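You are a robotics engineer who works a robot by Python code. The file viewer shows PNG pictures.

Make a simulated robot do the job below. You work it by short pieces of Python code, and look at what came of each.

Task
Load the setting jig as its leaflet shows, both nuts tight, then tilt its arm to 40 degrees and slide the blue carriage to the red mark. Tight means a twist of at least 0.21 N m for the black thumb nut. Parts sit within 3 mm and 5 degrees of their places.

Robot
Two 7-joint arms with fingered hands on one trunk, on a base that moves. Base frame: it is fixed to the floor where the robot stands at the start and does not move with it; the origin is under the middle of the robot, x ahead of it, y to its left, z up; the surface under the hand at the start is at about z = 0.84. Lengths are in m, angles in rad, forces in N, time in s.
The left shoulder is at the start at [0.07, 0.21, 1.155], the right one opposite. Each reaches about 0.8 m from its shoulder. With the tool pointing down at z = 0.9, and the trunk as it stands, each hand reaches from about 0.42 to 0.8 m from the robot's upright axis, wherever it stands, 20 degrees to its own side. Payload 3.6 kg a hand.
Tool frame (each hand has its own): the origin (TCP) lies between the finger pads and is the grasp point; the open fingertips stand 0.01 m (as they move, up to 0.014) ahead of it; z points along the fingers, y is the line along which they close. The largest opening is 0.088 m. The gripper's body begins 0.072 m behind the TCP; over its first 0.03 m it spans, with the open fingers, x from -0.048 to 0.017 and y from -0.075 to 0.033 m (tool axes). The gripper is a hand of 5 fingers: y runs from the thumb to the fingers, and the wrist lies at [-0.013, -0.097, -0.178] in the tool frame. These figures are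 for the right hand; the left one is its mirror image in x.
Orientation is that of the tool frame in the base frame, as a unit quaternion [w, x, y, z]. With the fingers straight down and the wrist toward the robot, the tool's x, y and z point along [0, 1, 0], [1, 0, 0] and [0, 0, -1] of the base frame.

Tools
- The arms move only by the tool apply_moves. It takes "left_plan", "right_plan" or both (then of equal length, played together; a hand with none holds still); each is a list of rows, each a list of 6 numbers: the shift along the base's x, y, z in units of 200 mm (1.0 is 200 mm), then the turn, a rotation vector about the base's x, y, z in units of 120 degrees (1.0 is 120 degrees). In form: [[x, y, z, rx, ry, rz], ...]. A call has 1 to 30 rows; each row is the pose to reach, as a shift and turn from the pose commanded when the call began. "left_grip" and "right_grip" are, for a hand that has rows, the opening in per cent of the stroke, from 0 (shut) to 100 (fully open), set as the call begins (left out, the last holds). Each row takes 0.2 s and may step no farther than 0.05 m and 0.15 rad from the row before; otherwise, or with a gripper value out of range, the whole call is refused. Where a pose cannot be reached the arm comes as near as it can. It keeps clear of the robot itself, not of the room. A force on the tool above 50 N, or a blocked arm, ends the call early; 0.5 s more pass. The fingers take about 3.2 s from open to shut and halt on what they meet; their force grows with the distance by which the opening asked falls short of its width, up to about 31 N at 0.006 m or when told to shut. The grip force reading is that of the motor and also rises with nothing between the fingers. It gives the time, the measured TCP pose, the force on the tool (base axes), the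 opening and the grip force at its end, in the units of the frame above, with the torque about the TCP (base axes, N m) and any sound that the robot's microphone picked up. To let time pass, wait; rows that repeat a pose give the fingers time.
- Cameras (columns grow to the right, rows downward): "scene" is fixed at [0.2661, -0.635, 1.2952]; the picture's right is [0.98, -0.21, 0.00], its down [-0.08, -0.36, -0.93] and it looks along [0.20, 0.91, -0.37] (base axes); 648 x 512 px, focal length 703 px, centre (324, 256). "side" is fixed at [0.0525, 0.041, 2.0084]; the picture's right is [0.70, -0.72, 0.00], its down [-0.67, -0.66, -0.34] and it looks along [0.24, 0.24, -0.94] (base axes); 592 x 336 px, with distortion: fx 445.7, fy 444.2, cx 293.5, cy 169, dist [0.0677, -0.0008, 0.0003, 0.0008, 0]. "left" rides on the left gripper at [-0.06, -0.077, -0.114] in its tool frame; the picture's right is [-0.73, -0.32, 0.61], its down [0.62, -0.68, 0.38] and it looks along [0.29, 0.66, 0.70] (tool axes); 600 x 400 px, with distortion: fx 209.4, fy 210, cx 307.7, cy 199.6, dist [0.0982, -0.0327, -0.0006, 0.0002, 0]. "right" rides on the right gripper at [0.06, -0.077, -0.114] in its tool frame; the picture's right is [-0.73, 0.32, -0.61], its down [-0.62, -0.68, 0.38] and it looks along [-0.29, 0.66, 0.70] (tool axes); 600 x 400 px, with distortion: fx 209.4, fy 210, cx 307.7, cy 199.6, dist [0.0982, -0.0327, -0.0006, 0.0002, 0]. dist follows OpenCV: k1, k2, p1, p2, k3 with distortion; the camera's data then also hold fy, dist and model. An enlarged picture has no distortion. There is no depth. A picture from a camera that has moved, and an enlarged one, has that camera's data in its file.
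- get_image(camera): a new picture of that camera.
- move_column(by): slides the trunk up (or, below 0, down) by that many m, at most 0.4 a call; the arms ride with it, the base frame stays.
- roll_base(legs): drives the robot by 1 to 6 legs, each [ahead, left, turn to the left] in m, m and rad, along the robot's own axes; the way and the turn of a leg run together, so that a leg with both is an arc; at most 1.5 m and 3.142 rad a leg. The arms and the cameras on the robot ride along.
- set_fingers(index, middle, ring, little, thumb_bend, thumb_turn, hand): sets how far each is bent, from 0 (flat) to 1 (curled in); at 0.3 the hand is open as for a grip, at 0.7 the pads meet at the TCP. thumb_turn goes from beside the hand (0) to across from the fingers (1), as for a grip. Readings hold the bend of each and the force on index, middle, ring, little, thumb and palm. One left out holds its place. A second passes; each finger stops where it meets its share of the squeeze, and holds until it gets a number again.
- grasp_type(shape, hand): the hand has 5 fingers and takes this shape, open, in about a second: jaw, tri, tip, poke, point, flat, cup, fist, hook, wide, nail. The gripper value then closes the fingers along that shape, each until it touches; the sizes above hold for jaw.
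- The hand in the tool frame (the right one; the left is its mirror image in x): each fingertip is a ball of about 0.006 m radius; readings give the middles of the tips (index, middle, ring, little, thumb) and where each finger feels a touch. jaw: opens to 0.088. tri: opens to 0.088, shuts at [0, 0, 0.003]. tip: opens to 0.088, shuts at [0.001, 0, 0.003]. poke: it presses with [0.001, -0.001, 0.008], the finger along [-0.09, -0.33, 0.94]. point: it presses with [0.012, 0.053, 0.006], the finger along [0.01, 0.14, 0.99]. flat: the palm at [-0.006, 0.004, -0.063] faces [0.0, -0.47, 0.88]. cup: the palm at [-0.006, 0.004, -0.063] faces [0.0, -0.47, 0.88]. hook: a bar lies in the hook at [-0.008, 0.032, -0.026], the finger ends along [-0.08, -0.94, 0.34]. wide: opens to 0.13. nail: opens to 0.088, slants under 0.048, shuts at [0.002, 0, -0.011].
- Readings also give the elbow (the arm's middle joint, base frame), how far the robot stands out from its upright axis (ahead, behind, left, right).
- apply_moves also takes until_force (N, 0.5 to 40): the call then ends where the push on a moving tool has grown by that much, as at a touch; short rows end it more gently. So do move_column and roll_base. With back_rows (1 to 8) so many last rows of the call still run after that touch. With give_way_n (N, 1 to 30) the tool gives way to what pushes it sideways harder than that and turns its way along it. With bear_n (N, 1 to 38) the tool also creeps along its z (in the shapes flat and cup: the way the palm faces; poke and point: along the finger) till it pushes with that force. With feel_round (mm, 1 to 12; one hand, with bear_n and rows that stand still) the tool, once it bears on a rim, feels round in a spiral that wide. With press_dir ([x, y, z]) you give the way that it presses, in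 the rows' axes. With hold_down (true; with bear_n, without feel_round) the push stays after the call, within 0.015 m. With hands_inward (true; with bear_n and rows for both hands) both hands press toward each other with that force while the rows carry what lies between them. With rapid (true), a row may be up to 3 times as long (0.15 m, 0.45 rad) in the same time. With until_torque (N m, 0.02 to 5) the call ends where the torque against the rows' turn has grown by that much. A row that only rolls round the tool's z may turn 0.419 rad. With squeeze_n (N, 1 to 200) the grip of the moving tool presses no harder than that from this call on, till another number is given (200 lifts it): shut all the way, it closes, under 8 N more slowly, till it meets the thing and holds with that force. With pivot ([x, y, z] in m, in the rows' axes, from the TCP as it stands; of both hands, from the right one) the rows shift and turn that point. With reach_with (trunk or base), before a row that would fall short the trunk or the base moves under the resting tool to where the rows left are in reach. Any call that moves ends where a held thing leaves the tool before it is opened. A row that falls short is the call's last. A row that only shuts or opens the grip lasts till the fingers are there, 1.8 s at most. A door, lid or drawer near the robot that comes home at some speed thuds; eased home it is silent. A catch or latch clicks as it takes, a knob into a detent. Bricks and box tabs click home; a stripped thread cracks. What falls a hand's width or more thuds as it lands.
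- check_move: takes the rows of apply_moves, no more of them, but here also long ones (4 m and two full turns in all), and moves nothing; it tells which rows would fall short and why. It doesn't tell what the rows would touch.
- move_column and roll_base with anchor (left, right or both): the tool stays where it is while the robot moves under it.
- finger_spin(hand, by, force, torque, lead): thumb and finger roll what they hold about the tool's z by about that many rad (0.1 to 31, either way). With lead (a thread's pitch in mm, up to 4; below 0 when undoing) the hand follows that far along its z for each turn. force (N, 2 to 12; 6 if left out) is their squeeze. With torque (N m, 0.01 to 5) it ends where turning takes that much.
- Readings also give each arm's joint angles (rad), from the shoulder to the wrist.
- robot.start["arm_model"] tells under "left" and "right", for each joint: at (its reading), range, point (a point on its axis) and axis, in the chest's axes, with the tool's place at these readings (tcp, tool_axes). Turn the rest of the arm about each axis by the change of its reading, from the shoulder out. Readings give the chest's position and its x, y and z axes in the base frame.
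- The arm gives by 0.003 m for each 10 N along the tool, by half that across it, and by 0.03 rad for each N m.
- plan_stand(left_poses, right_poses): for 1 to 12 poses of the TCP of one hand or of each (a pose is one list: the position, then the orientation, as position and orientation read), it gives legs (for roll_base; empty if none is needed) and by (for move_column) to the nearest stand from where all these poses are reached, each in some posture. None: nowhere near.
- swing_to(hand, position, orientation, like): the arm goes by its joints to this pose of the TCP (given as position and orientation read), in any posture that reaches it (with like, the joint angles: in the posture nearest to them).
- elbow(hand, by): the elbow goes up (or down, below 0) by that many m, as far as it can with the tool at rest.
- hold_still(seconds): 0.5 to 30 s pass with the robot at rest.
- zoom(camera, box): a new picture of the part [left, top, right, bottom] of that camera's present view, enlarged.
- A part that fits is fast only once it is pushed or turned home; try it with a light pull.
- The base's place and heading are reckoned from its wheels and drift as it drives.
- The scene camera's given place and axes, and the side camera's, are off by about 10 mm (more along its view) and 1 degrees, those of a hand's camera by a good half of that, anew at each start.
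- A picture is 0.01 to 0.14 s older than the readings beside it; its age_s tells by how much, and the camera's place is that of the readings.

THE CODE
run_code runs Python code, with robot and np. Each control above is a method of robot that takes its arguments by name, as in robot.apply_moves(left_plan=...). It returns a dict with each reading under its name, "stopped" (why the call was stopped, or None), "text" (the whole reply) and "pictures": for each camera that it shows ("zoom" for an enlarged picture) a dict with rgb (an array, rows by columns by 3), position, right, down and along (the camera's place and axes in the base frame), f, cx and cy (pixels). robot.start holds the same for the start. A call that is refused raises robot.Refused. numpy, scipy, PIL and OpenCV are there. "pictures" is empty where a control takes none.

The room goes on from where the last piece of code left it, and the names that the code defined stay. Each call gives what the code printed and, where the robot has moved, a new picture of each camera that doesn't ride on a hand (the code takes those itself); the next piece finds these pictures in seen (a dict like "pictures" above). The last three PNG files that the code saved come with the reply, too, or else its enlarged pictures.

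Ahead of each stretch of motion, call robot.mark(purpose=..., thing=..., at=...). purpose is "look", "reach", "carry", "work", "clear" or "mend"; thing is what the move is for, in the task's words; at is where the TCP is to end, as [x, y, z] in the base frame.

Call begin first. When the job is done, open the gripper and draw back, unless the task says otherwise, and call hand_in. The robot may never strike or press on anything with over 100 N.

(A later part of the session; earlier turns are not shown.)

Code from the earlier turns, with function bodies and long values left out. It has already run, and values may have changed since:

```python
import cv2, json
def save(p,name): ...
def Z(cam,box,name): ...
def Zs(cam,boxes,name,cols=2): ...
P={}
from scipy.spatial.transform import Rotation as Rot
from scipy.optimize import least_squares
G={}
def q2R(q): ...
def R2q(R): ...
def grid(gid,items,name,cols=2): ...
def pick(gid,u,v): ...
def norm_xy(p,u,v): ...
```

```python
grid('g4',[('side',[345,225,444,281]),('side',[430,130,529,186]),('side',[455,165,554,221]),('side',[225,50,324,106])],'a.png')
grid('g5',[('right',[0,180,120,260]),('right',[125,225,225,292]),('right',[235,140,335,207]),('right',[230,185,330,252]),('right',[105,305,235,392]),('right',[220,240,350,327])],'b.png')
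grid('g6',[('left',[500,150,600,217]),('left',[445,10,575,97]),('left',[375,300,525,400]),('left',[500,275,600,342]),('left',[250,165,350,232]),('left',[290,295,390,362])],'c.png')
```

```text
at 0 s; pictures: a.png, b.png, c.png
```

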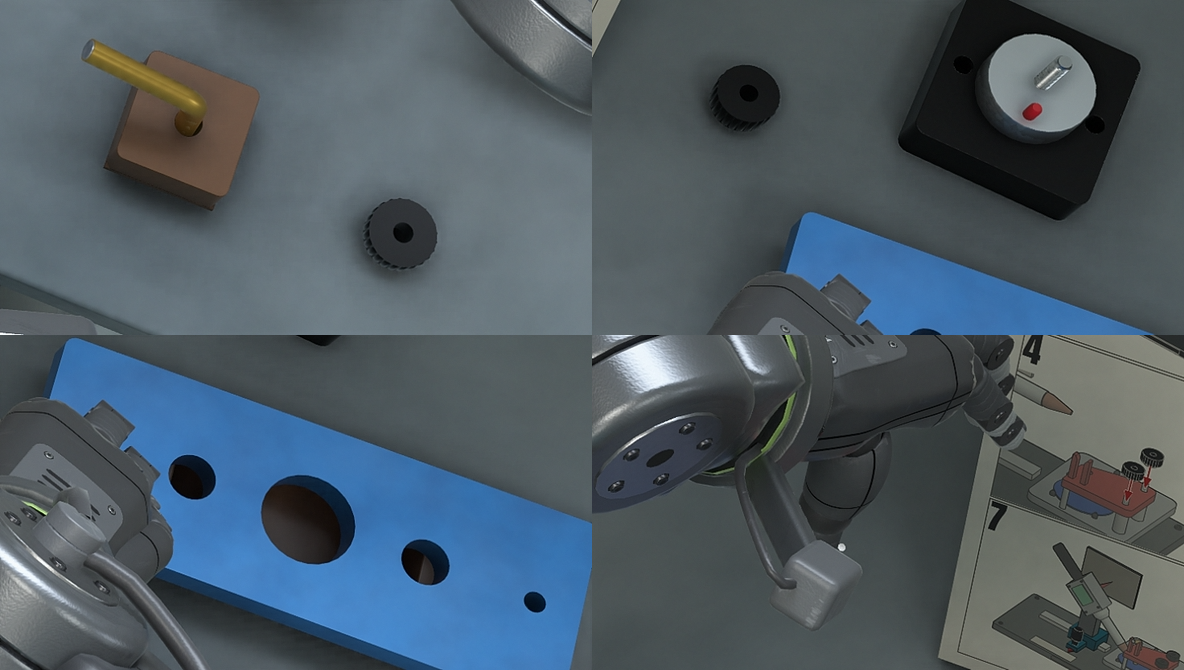

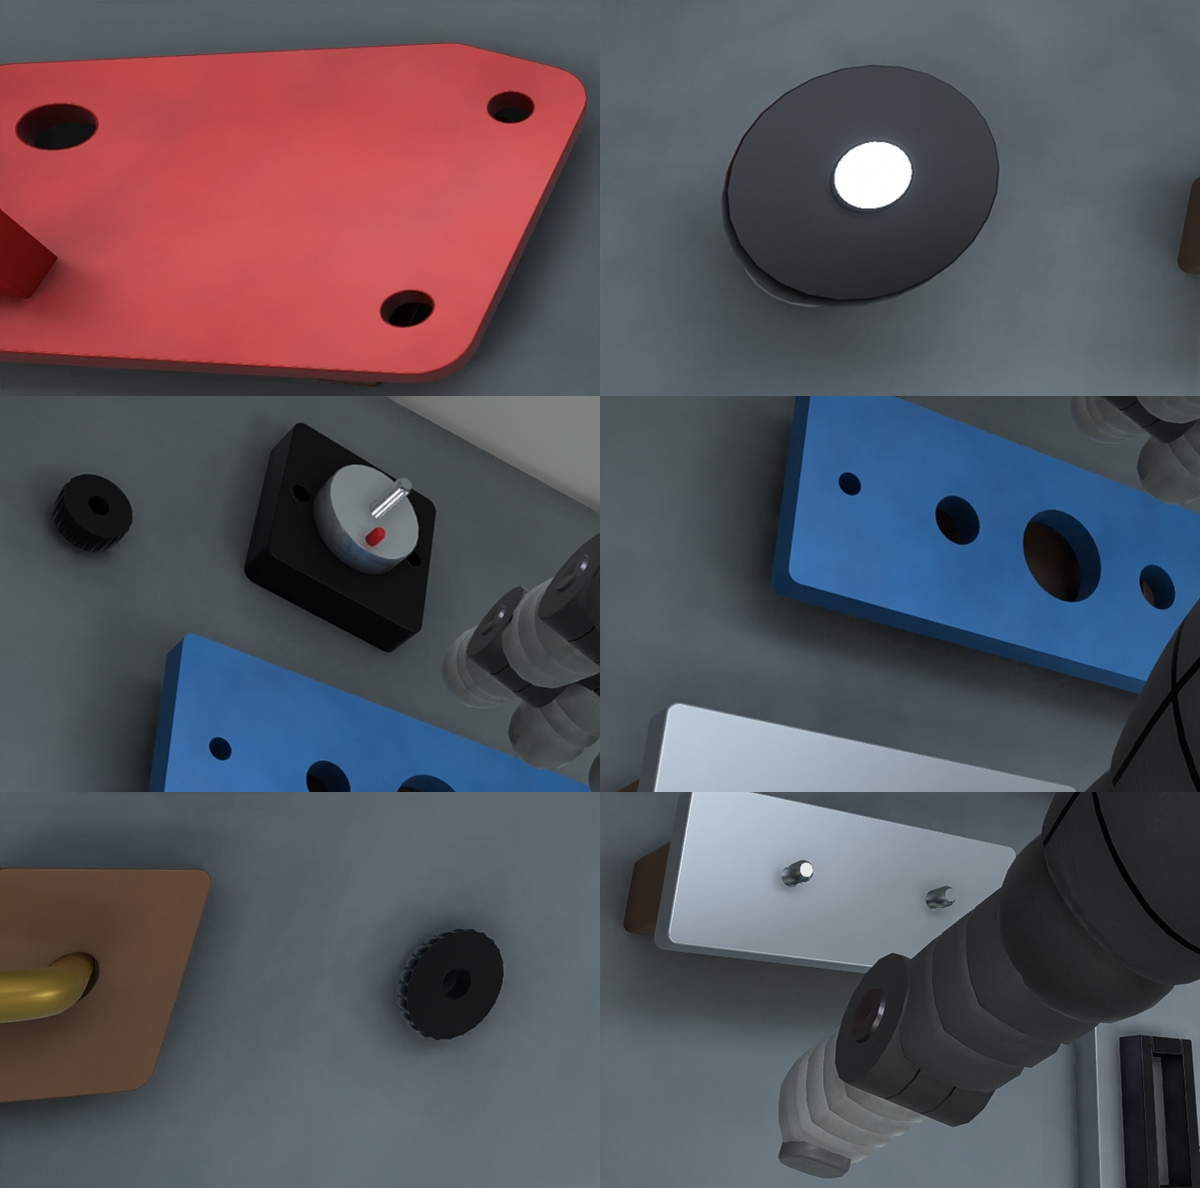

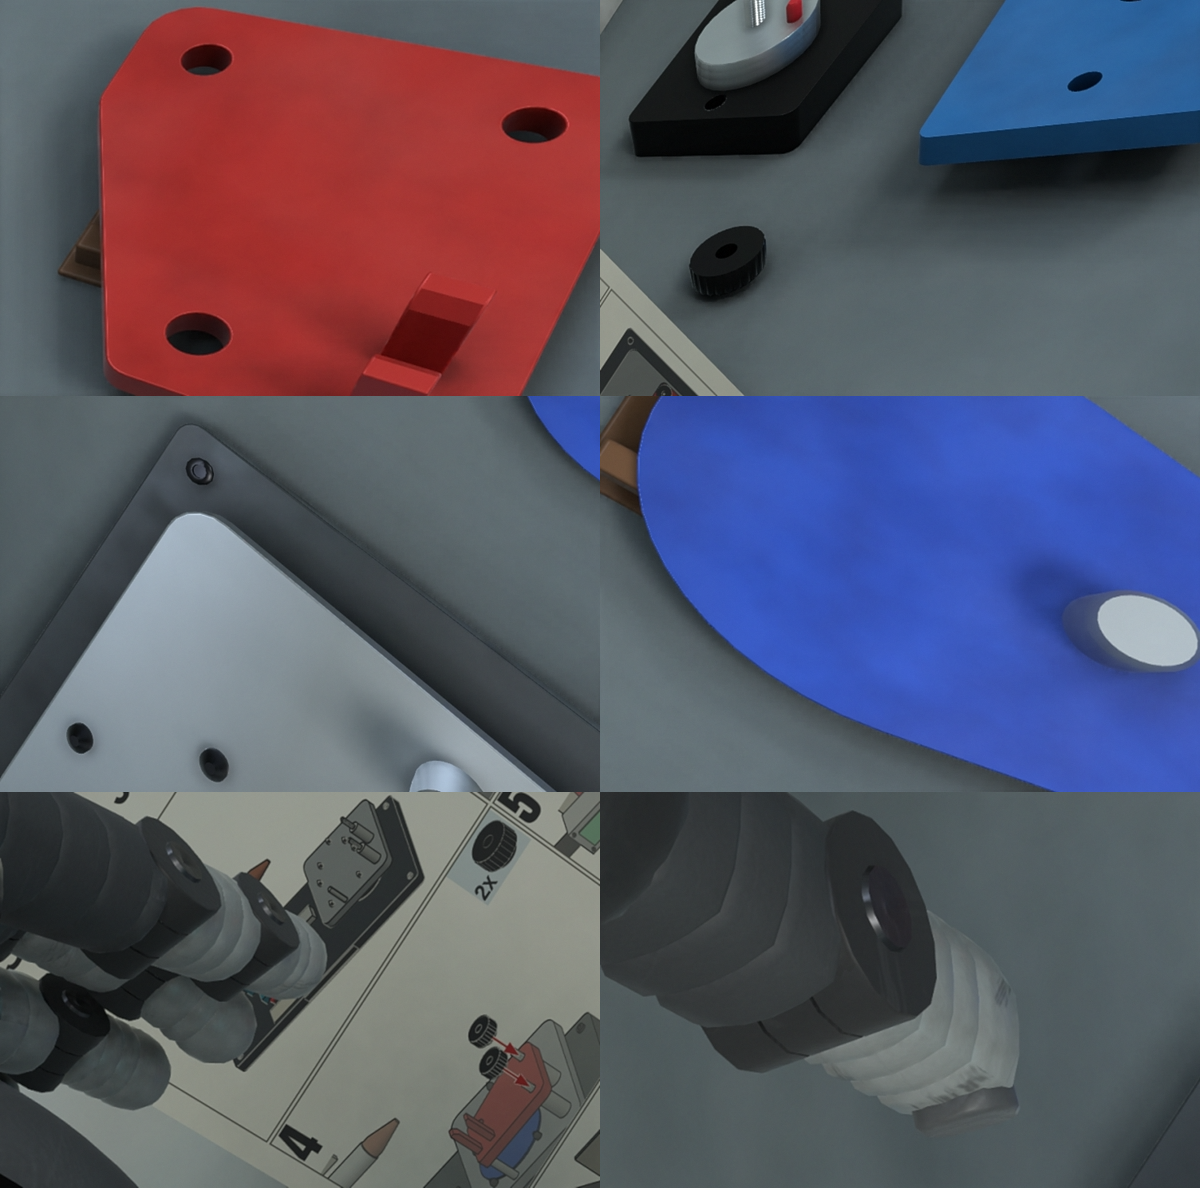

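```python
OBS=[]
def obs(gid,**kw):
    for n,l in kw.items():
        if not isinstance(l,list): l=[l]
        for (u,v) in l:
            p,a,b=pick(gid,u,v); OBS.append(dict(n=n,p=p,xy=norm_xy(p,a+0.5,b+0.5),g=gid))
obs('g1',S1=(291,120),S2=(505,81),PT=(125,144),Na=(173,203),Nb=(258,273),Nc=(393,152),Ne=(610,196),Nf=(930,147),scrF=(1161,393),knob=(284,663),H0=(906,709),H1=(1194,797),H2=(977,868),cyl=(1198,858))
obs('g3',nut1=(1140,351),nut2=(314,629),bs=(214,805),bm=(432,927),dw1=(954,651),dw2=(1237,830),blk=(332,459))
obs('g2',S2=(338,260),S1=(932,128),PT=(754,118),Nf=(280,101),Nc=(135,198),Ne=(307,184),Na=(735,83),Nb=(870,135),scrF=(494,174),knob=(279,508),H0=(714,411),H1=(885,411),H2=(843,525),cyl=(1055,595))
obs('g4',nut1=(403,232),nut2=(749,93),bm=(192,477),bb=(308,519),bm2=(425,562),dial=(1064,62),blk=(189,124))
obs('g5',H0=(57,126),H1=(510,107),H2=(407,308),cyl=(873,175),nut2=(98,505),dial=(405,484),bs=(849,483),bm=(957,520),bb=(1062,555),bm2=(1157,587),nut1=(456,983),dw1=(806,870),dw2=(948,896))
obs('g6',H1=(206,59),H2=(534,125),H0=(198,333),nut2=(726,250),bs=(1085,81),scrF=(200,471),knob=(1147,630),Nf=(82,742),Ne=(217,769))
CAMS=['scene','side','left','right']
CAL={c:np.zeros(6) for c in CAMS}
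def campose(p,cal=None):
    c=(cal or CAL)[p['cam']]
    R=np.array([p['right'],p['down'],p['along']]).T
    return np.array(p['position'])+R@c[:3], R@Rot.from_rotvec(c[3:]).as_matrix()
def ray(gid,u,v):
    p,a,b=pick(gid,u,v); o,R=campose(p); d=R@np.r_[norm_xy(p,a+.5,b+.5),1]; return o,d/np.linalg.norm(d)
def tri(rays):
    A=np.zeros((3,3)); b=np.zeros(3)
    for o,d in rays: M=np.eye(3)-np.outer(d,d); A+=M; b+=M@o
    X=np.linalg.solve(A,b); return X,[round(1000*np.linalg.norm(np.cross(X-o,d)),2) for o,d in rays]
def onz(gid,u,v,z):
    o,d=ray(gid,u,v); return o+d*(z-o[2])/d[2]
def proj(p,X):
    o,R=campose(p); x=(np.atleast_2d(X)-o)@R
    if 'dist' in p:
        K=np.array([[p['f'],0,p['cx']],[0,p['fy'],p['cy']],[0,0,1]])
        return cv2.projectPoints(x,np.zeros(3),np.zeros(3),K,np.array(p['dist']))[0][:,0]-.5
    return np.c_[x[:,0]/x[:,2]*p['f']+p['cx'],x[:,1]/x[:,2]*p['f']+p['cy']]-.5
PTS={}
SAMEZ=[['S1','S2'],['Na','Nb','Nc','Ne','Nf'],['H0','H1','H2'],['nut1','nut2'],['bs','bm','bb','bm2'],['dw1','dw2']]
KNOWN={}
def BA(verbose=True):
    names=sorted({o['n'] for o in OBS})
    for n in names:
        if n not in PTS:
            if n in KNOWN: PTS[n]=np.array(KNOWN[n][0]); continue
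            rs=[]
            for o in OBS:
                if o['n']==n:
                    c,R=campose(o['p']); d=R@np.r_[o['xy'],1]; rs.append((c,d/np.linalg.norm(d)))
            PTS[n]=tri(rs)[0]
    # per-pose noise for hand cameras
    keys=sorted({(o['p']['cam'],tuple(np.round(o['p']['position'],3))) for o in OBS if o['p']['cam'] in('left','right')})
    x0=np.r_[np.concatenate([CAL[c] for c in CAMS]),np.concatenate([PTS[n] for n in names]),np.zeros(6*len(keys))]
    def un(x):
        return {c:x[6*i:6*i+6] for i,c in enumerate(CAMS)},{n:x[24+3*i:27+3*i] for i,n in enumerate(names)},{k:x[24+3*len(names)+6*i:30+3*len(names)+6*i] for i,k in enumerate(keys)}
    def f(x):
        cal,pts,pn=un(x); r=[]; cache={}
        for o in OBS:
            p=o['p']; k=(p['cam'],tuple(np.round(p['position'],3)))
            if k not in cache:
                cc=dict(cal)
                if k in pn: cc[p['cam']]=cal[p['cam']]+pn[k]
                cache[k]=campose(p,cc)
            c,R=cache[k]; y=(pts[o['n']]-c)@R
            r+=list((y[:2]/y[2]-o['xy'])*p['f']/o.get('s',1.2))
        for c in CAMS:
            s=1 if c in('scene','side') else .6
            r+=list(cal[c][:3]/(np.array([.007,.007,.012])*s))+list(cal[c][3:]/(.012*s))
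        for k in keys: r+=list(pn[k][:3]/.0004)+list(pn[k][3:]/.001)
        for g in SAMEZ:
            g=[n for n in g if n in pts]
            zs=np.array([pts[n][2] for n in g]); r+=list((zs-zs.mean())/.0002)
        for n,(X,s) in KNOWN.items():
            if n in pts: r+=list((pts[n]-X)/s)
        return np.array(r)
    s=least_squares(f,x0,x_scale=1e-3,loss='soft_l1',f_scale=2)
    cal,pts,pn=un(s.x); CAL.update(cal); PTS.update(pts)
    if verbose:
        cov=np.linalg.inv(s.jac.T@s.jac); sd=np.sqrt(np.diag(cov))
        for c in CAMS: print(c,np.round(cal[c][:3]*1000,1),np.round(np.degrees(cal[c][3:]),2))
        for i,n in enumerate(names): print(n,np.round(pts[n],4),np.round(sd[24+3*i:27+3*i]*1000,1))
        r=s.fun[:2*len(OBS)].reshape(-1,2); print('rms',np.sqrt((r**2).mean()))
        for o,e in zip(OBS,r):
            if np.linalg.norm(e)>2: print('big',o['g'],o['n'],np.round(e,1))
np.set_printoptions(suppress=True,precision=4,linewidth=160)
BA()
```

```text
scene [-3.6 -3.  -3.2] [-0.25 -0.86 -0.55]
side [ 0.6 -0.1 -0.6] [-0.02 -0.3  -0.68]
left [-1.3 -1.8  9.9] [-0.02  0.24 -0.24]
right [-0.6  2.5 -2.5] [-0.55 -0.09  0.11]
H0 [0.4139 0.2251 0.8643] [4.  3.3 5.8]
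H1 [0.4687 0.1704 0.8643] [4.1 3.3 5.8]
H2 [0.4154 0.1476 0.8642] [3.9 3.2 5.8]
Na [0.1624 0.5031 0.9072] [4.2 4.8 5.8]
Nb [0.1877 0.4425 0.9071] [4.  4.4 5.8]
Nc [0.2215 0.536  0.9071] [4.2 5.  5.8]
Ne [0.2807 0.4863 0.9072] [4.1 4.6 5.8]
Nf [0.2997 0.5252 0.9072] [4.2 4.9 5.8]
PT [0.1544 0.4735 0.9348] [4.1 4.6 5.6]
S1 [0.2018 0.4072 0.9603] [3.9 4.1 5.4]
S2 [0.2551 0.4296 0.9603] [4.  4.2 5.4]
bb [ 0.6779 -0.1148  0.8761] [5.3 4.4 5.7]
blk [0.3428 0.0349 0.8725] [3.6 3.4 5.7]
bm [ 0.6574 -0.0671  0.876 ] [5.2 4.1 5.7]
bm2 [ 0.6981 -0.1627  0.8761] [5.5 4.7 5.7]
bs [ 0.6387 -0.023   0.8761] [5.  3.9 5.7]
cyl [0.4412 0.0587 0.9113] [3.9 3.3 5.5]
dial [ 0.8    -0.0259  0.8975] [6.5 4.2 6. ]
dw1 [ 0.5063 -0.0557  0.9188] [4.2 3.8 5.4]
dw2 [ 0.5313 -0.1143  0.9188] [4.4 4.1 5.4]
knob [0.2863 0.2827 0.8762] [3.8 3.4 5.8]
nut1 [ 0.3769 -0.0609  0.8552] [3.7 3.8 5.8]
nut2 [0.7111 0.0665 0.8552] [5.6 3.7 5.9]
scrF [0.3567 0.448  0.8577] [4.2 4.4 6.1]
rms 0.2992434569582571
at 0 s; pictures: none, as the robot has not moved
```

```python
grid('f0',[('scene',None),('side',None)],None)
for uv in [(52,268),(160,400),(252,508)]: print('edge',onz('f0',*uv,0.84))
for uv in [(10,128),(280,247),(440,317)]: print('edge',onz('f0',648+uv[0],uv[1],0.84))
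print('leaflet',onz('f0',312,252,.84),onz('f0',489,347,.84),tri([ray('f0',586,139),ray('f0',648+469,56)]))
print('leg',onz('f0',60,280,.80))
def ortho(p,x0,x1,y0,y1,z,res,ang=0,org=(0,0)):
    # rows: -u (u = ahead), cols: -v
    us=np.arange(x1,x0,-res); vs=np.arange(y1,y0,-res)
    V,U=np.meshgrid(vs,us); c,s=np.cos(ang),np.sin(ang)
    X=np.c_[(org[0]+c*U-s*V).ravel(),(org[1]+s*U+c*V).ravel(),np.full(U.size,z)]
    uv=proj(p,X).reshape(U.shape+(2,)).astype(np.float32)
    return cv2.remap(p['rgb'],uv[...,0],uv[...,1],cv2.INTER_CUBIC)
im=ortho(G['f0']['ps'][1],-0.3,0.95,-0.4,1.1,0.85,0.00125).copy()
for x in np.arange(-.2,.95,.1):
    r=int((0.95-x)/.00125); cv2.line(im,(0,r),(1200,r),(255,255,0),1); cv2.putText(im,'%.1f'%x,(2,r-2),0,.5,(255,255,0))
for y in np.arange(-.3,1.1,.1):
    c=int((1.1-y)/.00125); cv2.line(im,(c,0),(c,1000),(255,255,0),1); cv2.putText(im,'%.1f'%y,(c+2,14),0,.5,(255,255,0))
save(im,'a.png')
grid('g7',[('scene',[60,90,168,175]),('scene',[50,175,158,260]),('side',[60,65,159,121]),('side',[120,115,219,171])],'b.png')
```

```text
edge [0.031 0.518 0.84 ]
edge [0.2143 0.0817 0.84  ]
edge [ 0.3004 -0.1161  0.84  ]
edge [-0.128   0.9866  0.84  ]
edge [0.1701 0.2076 0.84  ]
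edge [ 0.3294 -0.1914  0.84  ]
leaflet [0.4721 0.5079 0.84  ] [0.6405 0.126  0.84  ] (array([0.772 , 0.1792, 1.1021]), [np.float64(0.09), np.float64(0.09)])
leg [0.0329 0.5592 0.8   ]
at 0 s; pictures: a.png, b.png
```

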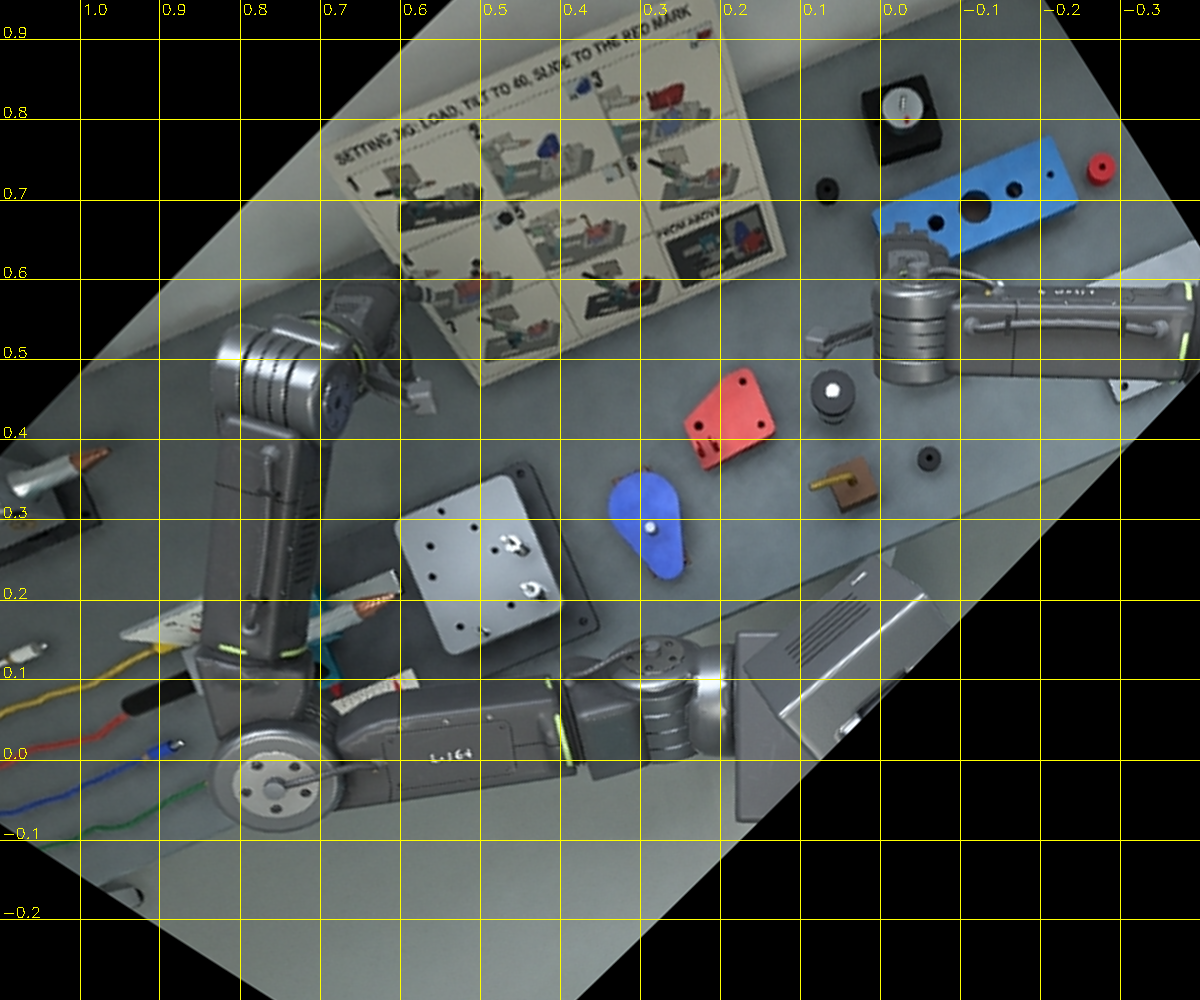

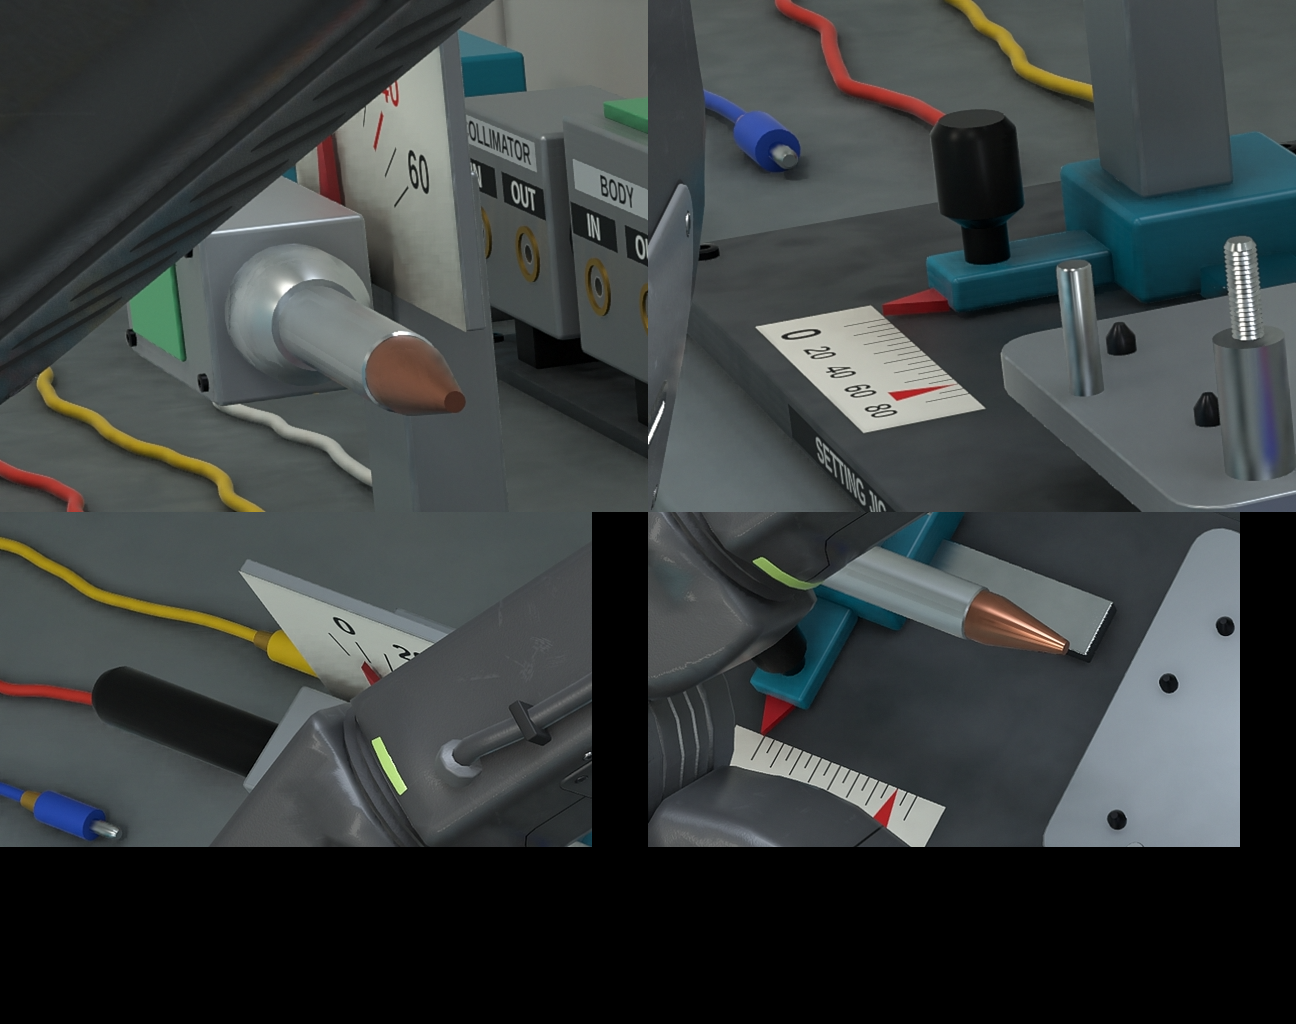

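```python
def T(*a): 
    X,e=tri([ray(*x) for x in a]); return X,e
def zat(gid,u,v,xy):
    o,d=ray(gid,u,v); t=((np.array(xy[:2])-o[:2])@d[:2])/(d[:2]@d[:2]); return (o+t*d)
def wid(gid,u0,u1,v,X):
    p,_,_=pick(gid,u0,v); o,d0=ray(gid,u0,v); o,d1=ray(gid,u1,v); return np.linalg.norm(d0-d1)*np.linalg.norm(X-o)
print('knob base',zat('g1',289,746,PTS['knob']),'dia',wid('g1',257,317,710,PTS['knob']))
print('S1 shoulder',zat('g1',301,215,PTS['S1']),'base',zat('g1',312,348,PTS['S1']),'dia',wid('g1',280,312,170,PTS['S1']),wid('g1',270,343,280,PTS['S1']))
print('S2 shoulder',zat('g1',511,174,PTS['S2']),'base',zat('g1',520,304,PTS['S2']))
print('PT base',zat('g1',139,270,PTS['PT']),'Ne base',zat('g1',611,223,PTS['Ne']),wid('g1',596,625,218,PTS['Ne']))
print('nut dia',wid('g3',1053,1229,380,PTS['nut1']),'hole',wid('g3',1115,1166,351,PTS['nut1']))
print('holes',wid('g1',882,931,709,PTS['H0']),wid('g1',956,999,868,PTS['H2']))
print('brass dia',wid('g3',299,355,400,PTS['blk']))
zN=PTS['Ne'][2]
NP=np.array([onz('g2',*uv,zN) for uv in [(280,101),(192,141),(135,198),(735,83),(870,135),(298,260),(307,184)]]); print(NP)
# blue outline
im=G['g2']['im'].astype(int); m=((im[...,2]-im[...,0])>60).astype(np.uint8); m[:335]=0; m[:,592:]=0
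c=max(cv2.findContours(m,cv2.RETR_EXTERNAL,cv2.CHAIN_APPROX_NONE)[0],key=len)[:,0]
zb=zat('g1',289,746,PTS['knob'])[2]
BO=np.array([onz('g2',u,v,zb-.0005) for u,v in c[::3]])[:,:2]
def sd_tear(P_,c1,th,L,r1,r2):
    d=P_-c1; x=d@[np.cos(th),np.sin(th)]; y=np.abs(d@[-np.sin(th),np.cos(th)])
    b=(r1-r2)/L; a=np.sqrt(1-b*b); k=-b*y+a*x
    return np.where(k<0,np.hypot(x,y)-r1,np.where(k>a*L,np.hypot(x-L,y)-r2,a*y+b*x-r1))
s=least_squares(lambda x:sd_tear(BO,x[:2],*x[2:]),[.31,.29,np.radians(200),.07,.04,.02]); TB=s.x; print(TB,np.degrees(TB[2]),np.abs(s.fun).max())
kd=PTS['knob'][:2]-TB[:2]; kl=np.array([kd@[np.cos(TB[2]),np.sin(TB[2])],kd@[-np.sin(TB[2]),np.cos(TB[2])]]); print('knob local',kl)
s=least_squares(lambda x:sd_tear(NP[:,:2],x[:2],x[2],*TB[3:])-x[3],[.2,.48,.4,.003]); TN=s.x; print(TN,np.degrees(TN[2]),s.fun)
# red outline
m=((im[...,0]-im[...,1])>60).astype(np.uint8); m[:335]=0; m[:,:592]=0
zr=PTS['H0'][2]
for uv in [(690,378),(862,370),(921,393),(863,567),(641,503)]: print('red corner',onz('g2',*uv,zr))
print('forkA top',T(('g1',752,573),('g2',673,441)),'forkB top',T(('g1',806,606),('g2',719,458)))
print('brass end',T(('g3',182,80),('g4',89,50)))
print('nozzle tip',T(('g7',455,402),('g7',1066,647)),'ptr',T(('g7',884,304),('g7',762,733)),'mark',T(('g7',950,385),('g7',897,789)))
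```

```text
knob base [0.2862 0.2827 0.8544] dia 0.014005733251473355
S1 shoulder [0.2019 0.4072 0.9348] base [0.2015 0.4071 0.8985] dia 0.007839254597524265 0.017917402353394694
S2 shoulder [0.2548 0.4296 0.9347] base [0.2547 0.4296 0.8983]
PT base [0.1544 0.4735 0.8988] Ne base [0.2807 0.4863 0.8992] 0.007926884165797116
nut dia 0.029532047123615526 hole 0.008574303180367854
holes 0.011297143188823909 0.009201112465194426
brass dia 0.010403172603844235
[[0.2997 0.5254 0.9072]
 [0.258  0.5388 0.9072]
 [0.2212 0.536  0.9072]
 [0.1621 0.503  0.9072]
 [0.1881 0.4426 0.9072]
 [0.2528 0.4619 0.9072]
 [0.2806 0.4863 0.9072]]
[0.3156 0.2951 3.5447 0.0758 0.0438 0.0198] 203.09745398809406 0.00036422998055797573
knob local [ 0.0318 -0.0001]
[0.2076 0.4866 0.3957 0.0045] 22.67368589545797 [-0.0001  0.0001 -0.0001  0.0001 -0.0001  0.0001  0.    ]
red corner [0.4178 0.2436 0.8643]
red corner [0.4761 0.1907 0.8643]
red corner [0.4868 0.1643 0.8643]
red corner [0.4072 0.1282 0.8643]
red corner [0.3589 0.2184 0.8643]
forkA top (array([0.3785, 0.2219, 0.9034]), [np.float64(0.3), np.float64(0.3)]) forkB top (array([0.3874, 0.2024, 0.9032]), [np.float64(0.04), np.float64(0.04)])
brass end (array([0.322 , 0.0844, 0.9284]), [np.float64(0.0), np.float64(0.0)])
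nozzle tip (array([0.1839, 0.5236, 1.0225]), [np.float64(0.37), np.float64(0.37)]) ptr (array([0.0773, 0.6696, 0.8608]), [np.float64(0.07), np.float64(0.07)]) mark (array([0.1032, 0.6059, 0.8556]), [np.float64(1.08), np.float64(1.08)])
at 0 s; pictures: none, as the robot has not moved
```

```python
AM=robot.start['arm_model']
def rod(a,t):
    K=np.array([[0,-a[2],a[1]],[a[2],0,-a[0]],[-a[1],a[0],0]]); return np.eye(3)+np.sin(t)*K+(1-np.cos(t))*K@K
for h in AM:
    AM[h]['A']=np.array(AM[h]['axis']); AM[h]['A']/=np.linalg.norm(AM[h]['A'],axis=1)[:,None]; AM[h]['P']=np.array(AM[h]['point']); AM[h]['rg']=np.array(AM[h]['range'])
def FK(h,q):
    m=AM[h]; R=np.eye(3); t=np.zeros(3); ax=[];pt=[]
    for i in range(7):
        ax.append(R@m['A'][i]); pt.append(R@m['P'][i]+t)
        Ri=rod(m['A'][i],q[i]-m['at'][i]); t=t+R@(m['P'][i]-Ri@m['P'][i]); R=R@Ri
    return R@np.array(m['tcp'])+t,R@np.array(m['tool_axes']).T,np.array(ax),np.array(pt)
def IK(h,p,R,q0,it=80):
    q=np.array(q0,float); rg=AM[h]['rg']; mid=rg.mean(1); half=(rg[:,1]-rg[:,0])/2
    for k in range(it):
        x,Rc,ax,pt=FK(h,q); e=np.r_[p-x,.2*Rot.from_matrix(R@Rc.T).as_rotvec()]
        J=np.r_[np.cross(ax,x-pt).T,.2*ax.T]
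        Ji=J.T@np.linalg.inv(J@J.T+1e-4*np.eye(6)); z=(q-mid)/half
        dq=Ji@e+(np.eye(7)-Ji@J)@(-.3*z**7)*(k<it-10)
        dq*=min(1,.4/np.abs(dq).max()); q=np.clip(q+dq,rg[:,0],rg[:,1])
    return q,np.linalg.norm(e),np.min(np.minimum(q-rg[:,0],rg[:,1]-q))
def Rd(psi,tilt=0,roll=0):
    # tool down, tool y at azimuth psi (deg); tilt>0: fingers point ahead (along +y), about tool x
    c,s=np.cos(np.radians(psi)),np.sin(np.radians(psi))
    R=np.array([[-s,c,0],[c,s,0],[0,0,-1]]).T
    return R@rod([1,0,0],-np.radians(tilt))@rod([0,1,0],np.radians(roll))
BA_=np.radians(22.9); U=np.array([np.cos(BA_),np.sin(BA_),0]); V=np.array([-np.sin(BA_),np.cos(BA_),0]); ZZ=np.array([0,0,1.])
def uv(X): return np.array([X[:2]@U[:2],X[:2]@V[:2],X[2]])
def W(u,v,z): return u*U+v*V+z*ZZ
def pose(p,R): return [float(x) for x in p]+R2q(R)
targets=dict(bluePick=[.2863,.2827,.866],bluePlace=[.2369,.4989,.915],redPick=[.42,.189,.86],redPlace=[.206,.448,.945],nut1=[.377,-.061,.85],nut2=[.711,.0665,.85],S1=[.2018,.4072,.96],S2=[.255,.43,.96],pinPick=[.343,.035,.92],pinPlace=[.2,.485,1.03])
import time
t=time.time()
print(robot.plan_stand(left_poses=[pose(targets['bluePick'],Rd(-60)),pose(targets['bluePlace'],Rd(120))])['text'])
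print(robot.plan_stand(right_poses=[pose(targets['bluePick'],Rd(-20)),pose(targets['bluePlace'],Rd(160))])['text'])
print(robot.plan_stand(right_poses=[pose(targets[k],Rd(a)) for k,a in [('redPick',113),('redPlace',113),('nut1',60),('nut2',30),('S1',80),('S2',80),('pinPick',23),('pinPlace',113)]])['text'])
print(time.time()-t)
```

```text
legs: []
by: 0.0
legs: [[0.0, 0.3, 0.0]]
by: 0.0
legs: [[0.15, 0.225, 0.0], [0.0, 0.0, 0.524]]
by: 0.2
0.9411444664001465
at 0 s; pictures: scene, side
```

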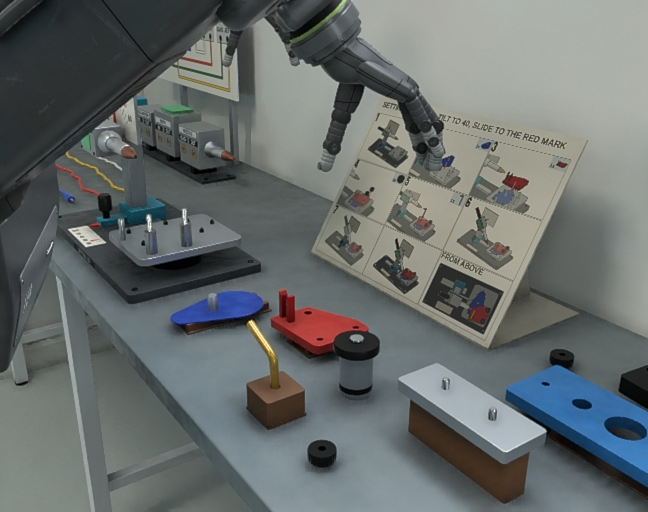

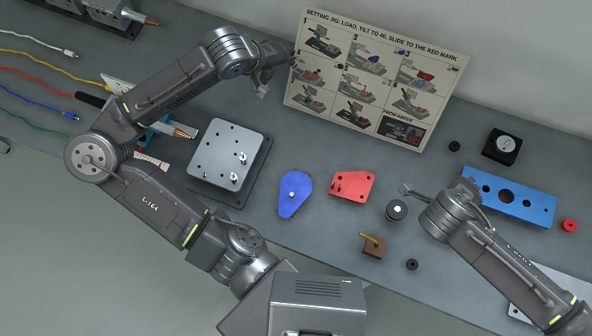

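```python
def Rz(a): return rod([0,0,1],a)
def stand(u,v,hd,col): return (W(u,v,1.1545+col),Rz(np.radians(hd)))
def selfclear(h,q):
    x,R,ax,pt=FK(h,q)
    S=np.r_[np.linspace(pt[2],pt[3],5)[1:],np.linspace(pt[3],pt[5],5),np.linspace(pt[5],x,4)]
    lo=np.array([-.12,-.12,-.6]);hi=np.array([.13,.12,.35])
    return (np.linalg.norm(np.maximum(0,np.maximum(lo-S,S-hi)),axis=1)-.055).min()
seeds=[[.7,1.97,-.22,2,1.88,-1.2,.3],[2.2,.4,-1.7,2,1.5,-1.3,1.6],[1,.5,-.6,1.2,1,-.5,1.],[.3,.8,-.3,1.6,0,-.5,0],[1,.3,-.8,1,-1,.6,-1.]]
def best(h,p,R,st,extra=[]):
    c,Rc=st; b=(-1,None)
    for s in extra+seeds:
        q,e,m=IK(h,Rc.T@(np.array(p)-c),Rc.T@R,s,40)
        if e<.002 and selfclear(h,q)>.01 and m>b[0]: b=(m,q)
        if b[0]>.25: break
    return b
def study(st,hands=('left','right'),keys=None):
    ps=list(range(-112,170,15)); print(' '*16+' '.join('%4d'%a for a in ps))
    for h in hands:
        for k in keys or targets:
            row=[];ex=[]
            for a in ps:
                m,q=best(h,targets[k],Rd(a),st,ex); row.append('   .' if m<0 else '%4.1f'%m)
                if q is not None: ex=[q]
            print('%-5s %-10s'%(h,k)+' '.join(row))
t=time.time()
study(stand(0,0,0,0.05)); print(time.time()-t)
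```

```text
-112  -97  -82  -67  -52  -37  -22   -7    8   23   38   53   68   83   98  113  128  143  158
left  bluePick   0.4  0.4  0.3  0.2  0.2  0.1  0.0    .    .    .    .    .    .    .    .    .  0.0  0.0  0.0
left  bluePlace  0.3  0.3  0.4  0.5  0.5  0.4  0.4  0.4  0.3  0.2  0.1  0.1  0.1  0.1  0.1  0.2  0.3  0.3  0.3
left  redPick    0.3  0.4  0.6  0.5  0.4  0.3  0.3  0.2  0.1  0.0  0.0  0.1  0.1  0.1  0.1  0.0  0.0  0.0  0.0
left  redPlace   0.3  0.4  0.4  0.4  0.3  0.3  0.2  0.1  0.1    .    .    .    .    .    .    .  0.1  0.2  0.2
left  nut1       0.4  0.5  0.5  0.5  0.4  0.3  0.2  0.2  0.1  0.1  0.1  0.0    .    .    .    .    .    .    .
left  nut2         .    .    .    .    .    .  0.5  0.5  0.4  0.2    .    .    .    .    .    .    .    .    .
left  S1         0.3  0.3  0.3  0.3  0.2  0.2  0.1    .    .    .    .    .    .    .    .    .    .  0.0  0.1
left  S2         0.1  0.3  0.4  0.4  0.4  0.3  0.2  0.1  0.0    .    .    .    .    .    .  0.1  0.2  0.2  0.2
left  pinPick    0.4  0.3  0.2  0.2  0.1  0.1  0.0  0.1  0.1  0.2  0.2  0.2  0.1  0.1  0.1  0.1  0.1  0.1  0.1
left  pinPlace   0.1  0.2  0.2  0.2  0.2  0.2  0.1  0.0  0.0  0.0    .    .    .    .    .  0.0  0.1  0.1  0.1
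right bluePick     .    .    .    .    .    .    .    .    .    .    .  0.1  0.1  0.2  0.1  0.1  0.0    .    .
right bluePlace    .    .    .    .    .    .    .    .    .    .    .    .    .    .    .    .    .    .    .
right redPick      .    .    .    .    .    .    .  0.0  0.1  0.2  0.3  0.4  0.4  0.4  0.4  0.3  0.2  0.1    .
right redPlace     .    .    .    .    .    .    .    .    .    .    .    .    .    .    .    .    .    .    .
right nut1       0.1  0.1  0.1  0.1  0.1  0.1  0.1  0.1  0.1  0.2  0.3  0.3  0.4  0.5  0.5  0.4  0.3  0.3  0.2
right nut2         .    .    .    .    .    .    .    .    .    .    .    .    .    .    .    .    .    .    .
right S1           .    .    .    .    .    .    .    .    .    .    .    .    .    .    .    .    .    .    .
right S2           .    .    .    .    .    .    .    .    .    .    .    .    .    .    .    .    .    .    .
right pinPick    0.0  0.0  0.0  0.0  0.0  0.1  0.1  0.2  0.2  0.2  0.2  0.2  0.3  0.3  0.4  0.5  0.4  0.3  0.3
right pinPlace     .    .    .    .    .    .    .    .    .    .    .    .    .    .    .    .    .    .    .
11.61931300163269
at 0 s; pictures: none, as the robot has not moved
```

```python
for st in [(-.10,.25,23,.05),(-.05,.20,23,.05),(-.05,.28,5,.05)]:
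    print(st); study(stand(*st))
```

```text
(-0.1, 0.25, 23, 0.05)
                -112  -97  -82  -67  -52  -37  -22   -7    8   23   38   53   68   83   98  113  128  143  158
left  bluePick   0.2  0.4  0.6  0.4  0.7  0.6  0.4  0.3  0.3  0.2  0.2  0.1  0.0    .    .    .    .    .    .
left  bluePlace  0.1  0.2  0.4  0.5  0.5  0.4  0.5  0.4  0.3  0.3  0.2  0.2  0.1  0.1  0.1  0.0  0.0    .    .
left  redPick      .    .    .    .    .    .    .    .    .    .    .    .    .    .    .    .    .    .    .
left  redPlace   0.2  0.3  0.4  0.6  0.4  0.5  0.4  0.4  0.3  0.2  0.2  0.2  0.1  0.1  0.1  0.1  0.0    .    .
left  nut1         .    .    .    .    .    .    .    .    .    .    .    .    .    .    .    .    .    .    .
left  nut2         .    .    .    .    .    .    .    .    .    .    .    .    .    .    .    .    .    .    .
left  S1         0.2  0.4  0.5  0.5  0.4  0.4  0.4  0.3  0.3  0.2  0.2  0.2  0.2  0.1  0.1  0.1  0.0    .    .
left  S2         0.1  0.3  0.4  0.6  0.3  0.6  0.5  0.4  0.3  0.3  0.2  0.2  0.1  0.1  0.0  0.0    .    .    .
left  pinPick      .    .    .    .    .    .    .    .    .    .    .    .    .    .    .    .    .    .    .
left  pinPlace   0.1  0.2  0.3  0.4  0.3  0.5  0.4  0.3  0.3  0.2  0.2  0.2  0.1  0.1  0.1  0.0    .    .    .
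right bluePick     .    .  0.0  0.1  0.1  0.1  0.1  0.1  0.2  0.2  0.3  0.4  0.5  0.4  0.5  0.4  0.4  0.3  0.2
right bluePlace    .    .    .    .    .    .    .  0.1  0.2  0.3  0.4  0.5  0.5  0.3  0.6  0.5  0.3  0.3    .
right redPick      .    .    .  0.0  0.1  0.1  0.2  0.2  0.4  0.4  0.6  0.5  0.5  0.5  0.4  0.3  0.2    .    .
right redPlace     .    .    .    .    .    .  0.1  0.1  0.2  0.3  0.3  0.4  0.6  0.5  0.7  0.5  0.4  0.3  0.2
right nut1       0.0  0.0  0.0  0.1  0.1  0.1  0.3  0.5  0.6  0.6  0.7  0.8  0.7  0.5  0.3  0.2  0.0    .    .
right nut2         .    .    .    .    .    .    .    .    .    .    .    .    .    .    .    .    .    .    .
right S1           .    .    .    .  0.0  0.1  0.1  0.2  0.2  0.3  0.3  0.4  0.5  0.6  0.6  0.5  0.4  0.3  0.3
right S2           .    .    .    .    .  0.0  0.1  0.2  0.2  0.3  0.4  0.5  0.6  0.3  0.6  0.5  0.3  0.3  0.1
right pinPick      .  0.0  0.0  0.1  0.2  0.2  0.3  0.3  0.3  0.3  0.4  0.4  0.3  0.4  0.4  0.3  0.2  0.1  0.1
right pinPlace     .    .    .    .    .    .    .  0.1  0.2  0.3  0.3  0.4  0.5  0.4  0.5  0.4  0.3  0.4  0.1
(-0.05, 0.2, 23, 0.05)
                -112  -97  -82  -67  -52  -37  -22   -7    8   23   38   53   68   83   98  113  128  143  158
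left  bluePick   0.3  0.4  0.5  0.6  0.6  0.5  0.4  0.3  0.2  0.2  0.2  0.1  0.1  0.0  0.0    .    .    .    .
left  bluePlace  0.1  0.3  0.4  0.5  0.5  0.4  0.4  0.4  0.3  0.2  0.1  0.1  0.1  0.1  0.1  0.1  0.0  0.0    .
left  redPick      .    .  0.1  0.2  0.3  0.3  0.3  0.3  0.2  0.1  0.0    .    .    .    .    .    .    .    .
left  redPlace   0.2  0.3  0.4  0.5  0.4  0.3  0.2  0.2  0.1  0.1  0.1  0.1  0.1  0.1  0.1  0.1  0.1  0.0  0.0
left  nut1         .    .    .    .    .    .    .    .    .    .    .    .    .    .    .    .    .    .    .
left  nut2         .    .    .    .    .    .    .    .    .    .    .    .    .    .    .    .    .    .    .
left  S1         0.3  0.4  0.5  0.4  0.3  0.2  0.1  0.1  0.1  0.1  0.1  0.2  0.2  0.2  0.1  0.1  0.1  0.0  0.0
left  S2         0.2  0.3  0.4  0.6  0.4  0.4  0.4  0.3  0.3  0.2  0.2  0.2  0.1  0.1  0.1  0.1  0.0    .    .
left  pinPick      .    .  0.0  0.1  0.1  0.1  0.0    .    .    .    .    .    .    .    .    .    .    .    .
left  pinPlace   0.1  0.2  0.3  0.4  0.4  0.3  0.2  0.1  0.1  0.1  0.1  0.1  0.1  0.1  0.1  0.1  0.0    .    .
right bluePick     .  0.0  0.0  0.0  0.1  0.1  0.1  0.1  0.1  0.2  0.2  0.4  0.4  0.5  0.6  0.6  0.4  0.3  0.3
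right bluePlace    .    .    .    .    .    .    .    .  0.0  0.2  0.2  0.3  0.4  0.4  0.5  0.5  0.4  0.3  0.1
right redPick      .    .  0.0  0.0  0.1  0.1  0.1  0.1  0.2  0.3  0.4  0.6  0.5  0.5  0.4  0.4  0.3  0.2  0.1
right redPlace     .    .    .    .    .    .    .  0.0  0.1  0.2  0.3  0.4  0.5  0.6  0.4  0.6  0.5  0.3  0.4
right nut1         .    .    .    .    .  0.0  0.2  0.3  0.3  0.4  0.5  0.6  0.7  0.6  0.5  0.3  0.2  0.1  0.0
right nut2         .    .    .    .    .    .    .    .    .    .    .    .    .    .    .    .    .    .    .
right S1           .    .    .    .    .    .    .  0.1  0.2  0.2  0.3  0.3  0.4  0.5  0.4  0.6  0.5  0.4  0.3
right S2           .    .    .    .    .    .  0.0  0.1  0.2  0.2  0.3  0.4  0.5  0.6  0.6  0.5  0.4  0.3  0.3
right pinPick      .    .    .  0.0  0.1  0.1  0.1  0.0  0.0  0.1  0.1  0.2  0.3  0.4  0.4  0.3  0.3  0.1  0.0
right pinPlace     .    .    .    .    .    .    .    .    .  0.1  0.2  0.3  0.4  0.5  0.5  0.5  0.4  0.3  0.3
(-0.05, 0.28, 5, 0.05)
                -112  -97  -82  -67  -52  -37  -22   -7    8   23   38   53   68   83   98  113  128  143  158
left  bluePick   0.3  0.5  0.6  0.6  0.5  0.4  0.3  0.2  0.2  0.2  0.1  0.1  0.1  0.0  0.0    .    .    .    .
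left  bluePlace  0.3  0.4  0.5  0.5  0.4  0.3  0.2  0.1  0.1  0.0  0.0  0.0  0.0  0.0  0.0  0.0  0.0  0.0  0.0
left  redPick      .  0.2  0.4  0.5  0.5  0.5  0.4  0.3  0.3  0.2  0.1    .    .    .    .    .    .    .    .
left  redPlace   0.3  0.4  0.4  0.3  0.2  0.1  0.0    .    .    .  0.0  0.1  0.1  0.1  0.1  0.1  0.0  0.0  0.0
left  nut1         .    .    .    .    .    .    .    .    .    .    .    .    .    .    .    .    .    .    .
left  nut2         .    .    .    .    .    .    .    .    .    .    .    .    .    .    .    .    .    .    .
left  S1         0.3  0.4  0.3  0.2  0.1  0.0    .    .    .    .  0.0  0.1  0.1  0.1  0.1  0.1  0.1  0.0  0.0
left  S2         0.3  0.4  0.5  0.4  0.3  0.2  0.2  0.1  0.1  0.1  0.1  0.1  0.1  0.1  0.1  0.0  0.0    .    .
left  pinPick      .  0.1  0.2  0.2  0.2  0.2  0.1  0.0    .    .    .    .    .    .    .    .    .    .    .
left  pinPlace   0.1  0.3  0.3  0.2  0.2  0.1    .    .    .    .    .  0.0  0.1  0.0  0.0  0.0    .    .    .
right bluePick     .    .  0.0  0.0  0.1  0.1  0.1  0.2  0.2  0.3  0.3  0.4  0.5  0.4  0.5  0.4  0.3  0.3  0.2
right bluePlace    .    .    .    .    .    .    .    .    .  0.1  0.2  0.3  0.3  0.3  0.3  0.2  0.2  0.0    .
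right redPick      .    .    .  0.0  0.1  0.2  0.2  0.3  0.4  0.5  0.6  0.5  0.5  0.4  0.3  0.3  0.0    .    .
right redPlace     .    .    .    .    .    .    .    .  0.1  0.2  0.3  0.4  0.5  0.5  0.5  0.5  0.4  0.3  0.2
right nut1       0.0  0.0  0.0  0.1  0.1  0.2  0.3  0.3  0.5  0.3  0.7  0.6  0.4  0.3  0.3  0.1    .    .    .
right nut2         .    .    .    .    .    .    .    .    .    .    .    .    .    .    .    .    .    .    .
right S1           .    .    .    .    .    .    .  0.0  0.1  0.2  0.3  0.4  0.5  0.5  0.6  0.5  0.4  0.3  0.2
right S2           .    .    .    .    .    .    .  0.1  0.2  0.3  0.3  0.4  0.5  0.5  0.5  0.4  0.3  0.3  0.1
right pinPick    0.0  0.0  0.0  0.0  0.0  0.1  0.1  0.2  0.4  0.4  0.5  0.5  0.5  0.4  0.3  0.2  0.1  0.0    .
right pinPlace     .    .    .    .    .    .    .    .    .  0.1  0.2  0.3  0.3  0.4  0.4  0.3  0.3  0.2  0.0
at 0 s; pictures: none, as the robot has not moved
```

```python
def mx(h,k,psis,u,v,hd,cols,tilt=0):
    b=(-1,None,None)
    for c in cols:
        for a in psis:
            m,q=best(h,targets[k],Rd(a,tilt),stand(u,v,hd,c))
            if m>b[0]: b=(m,a,c)
            if m>.25: return b
    return b
t=time.time()
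# what counts is the right shoulder's place
for hd in (23,40):
  for su,sv in [(0.02,-.08),(0.04,-.03),(0.06,0.02),(.08,.07),(.10,.11)]:
    r=np.radians(hd-22.9); u=su-(.07*np.cos(r)+.21*np.sin(r)); v=sv-(.07*np.sin(r)-.21*np.cos(r))
    out=[]
    for k,ps,cols in [('nut2',[0,15],[0,-.06]),('bluePick',[-37],[0,.1,.2]),('bluePlace',[143],[0,.1]),('redPlace',[113],[0,.1]),('pinPick',[23],[0,.1,.2]),('pinPlace',[113],[0,.1])]:
        m,a,c=mx('right',k,ps,u,v,hd,cols); out.append('%s %.2f c%s'%(k,m,c))
    print(hd,round(u,3),round(v,3),out)
print(time.time()-t)
Zs('scene',[[0,260,324,512]],'a.png',1)
```

```text
23 -0.05 0.13 ['nut2 0.49 c0', 'bluePick 0.09 c0', 'bluePlace 0.00 c0', 'redPlace 0.40 c0', 'pinPick 0.36 c0.2', 'pinPlace 0.27 c0']
23 -0.03 0.18 ['nut2 0.62 c0', 'bluePick 0.12 c0', 'bluePlace 0.27 c0', 'redPlace 0.57 c0', 'pinPick 0.35 c0.2', 'pinPlace 0.45 c0']
23 -0.01 0.23 ['nut2 0.66 c0', 'bluePick 0.15 c0', 'bluePlace 0.31 c0', 'redPlace 0.58 c0', 'pinPick 0.37 c0.2', 'pinPlace 0.50 c0']
23 0.01 0.28 ['nut2 0.47 c0', 'bluePick 0.10 c0', 'bluePlace 0.34 c0', 'redPlace 0.40 c0', 'pinPick 0.42 c0.2', 'pinPlace 0.52 c0']
23 0.03 0.32 ['nut2 0.49 c0', 'bluePick 0.03 c0', 'bluePlace 0.35 c0', 'redPlace 0.25 c0', 'pinPick 0.48 c0.2', 'pinPlace 0.36 c0']
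40 -0.109 0.1 ['nut2 0.45 c0', 'bluePick 0.09 c0', 'bluePlace 0.26 c0', 'redPlace 0.56 c0', 'pinPick 0.36 c0.2', 'pinPlace 0.43 c0']
40 -0.089 0.15 ['nut2 0.43 c0', 'bluePick 0.09 c0', 'bluePlace 0.28 c0', 'redPlace 0.58 c0', 'pinPick 0.35 c0.2', 'pinPlace 0.46 c0']
40 -0.069 0.2 ['nut2 0.46 c0', 'bluePick 0.07 c0', 'bluePlace 0.30 c0', 'redPlace 0.58 c0', 'pinPick 0.37 c0.2', 'pinPlace 0.48 c0']
40 -0.049 0.25 ['nut2 0.52 c0', 'bluePick 0.04 c0.2', 'bluePlace 0.33 c0', 'redPlace 0.39 c0', 'pinPick 0.42 c0.2', 'pinPlace 0.48 c0']
40 -0.029 0.29 ['nut2 0.58 c0', 'bluePick 0.01 c0.2', 'bluePlace 0.34 c0', 'redPlace 0.25 c0', 'pinPick 0.48 c0.2', 'pinPlace 0.36 c0']
2.174067974090576
at 0 s; pictures: a.png
```

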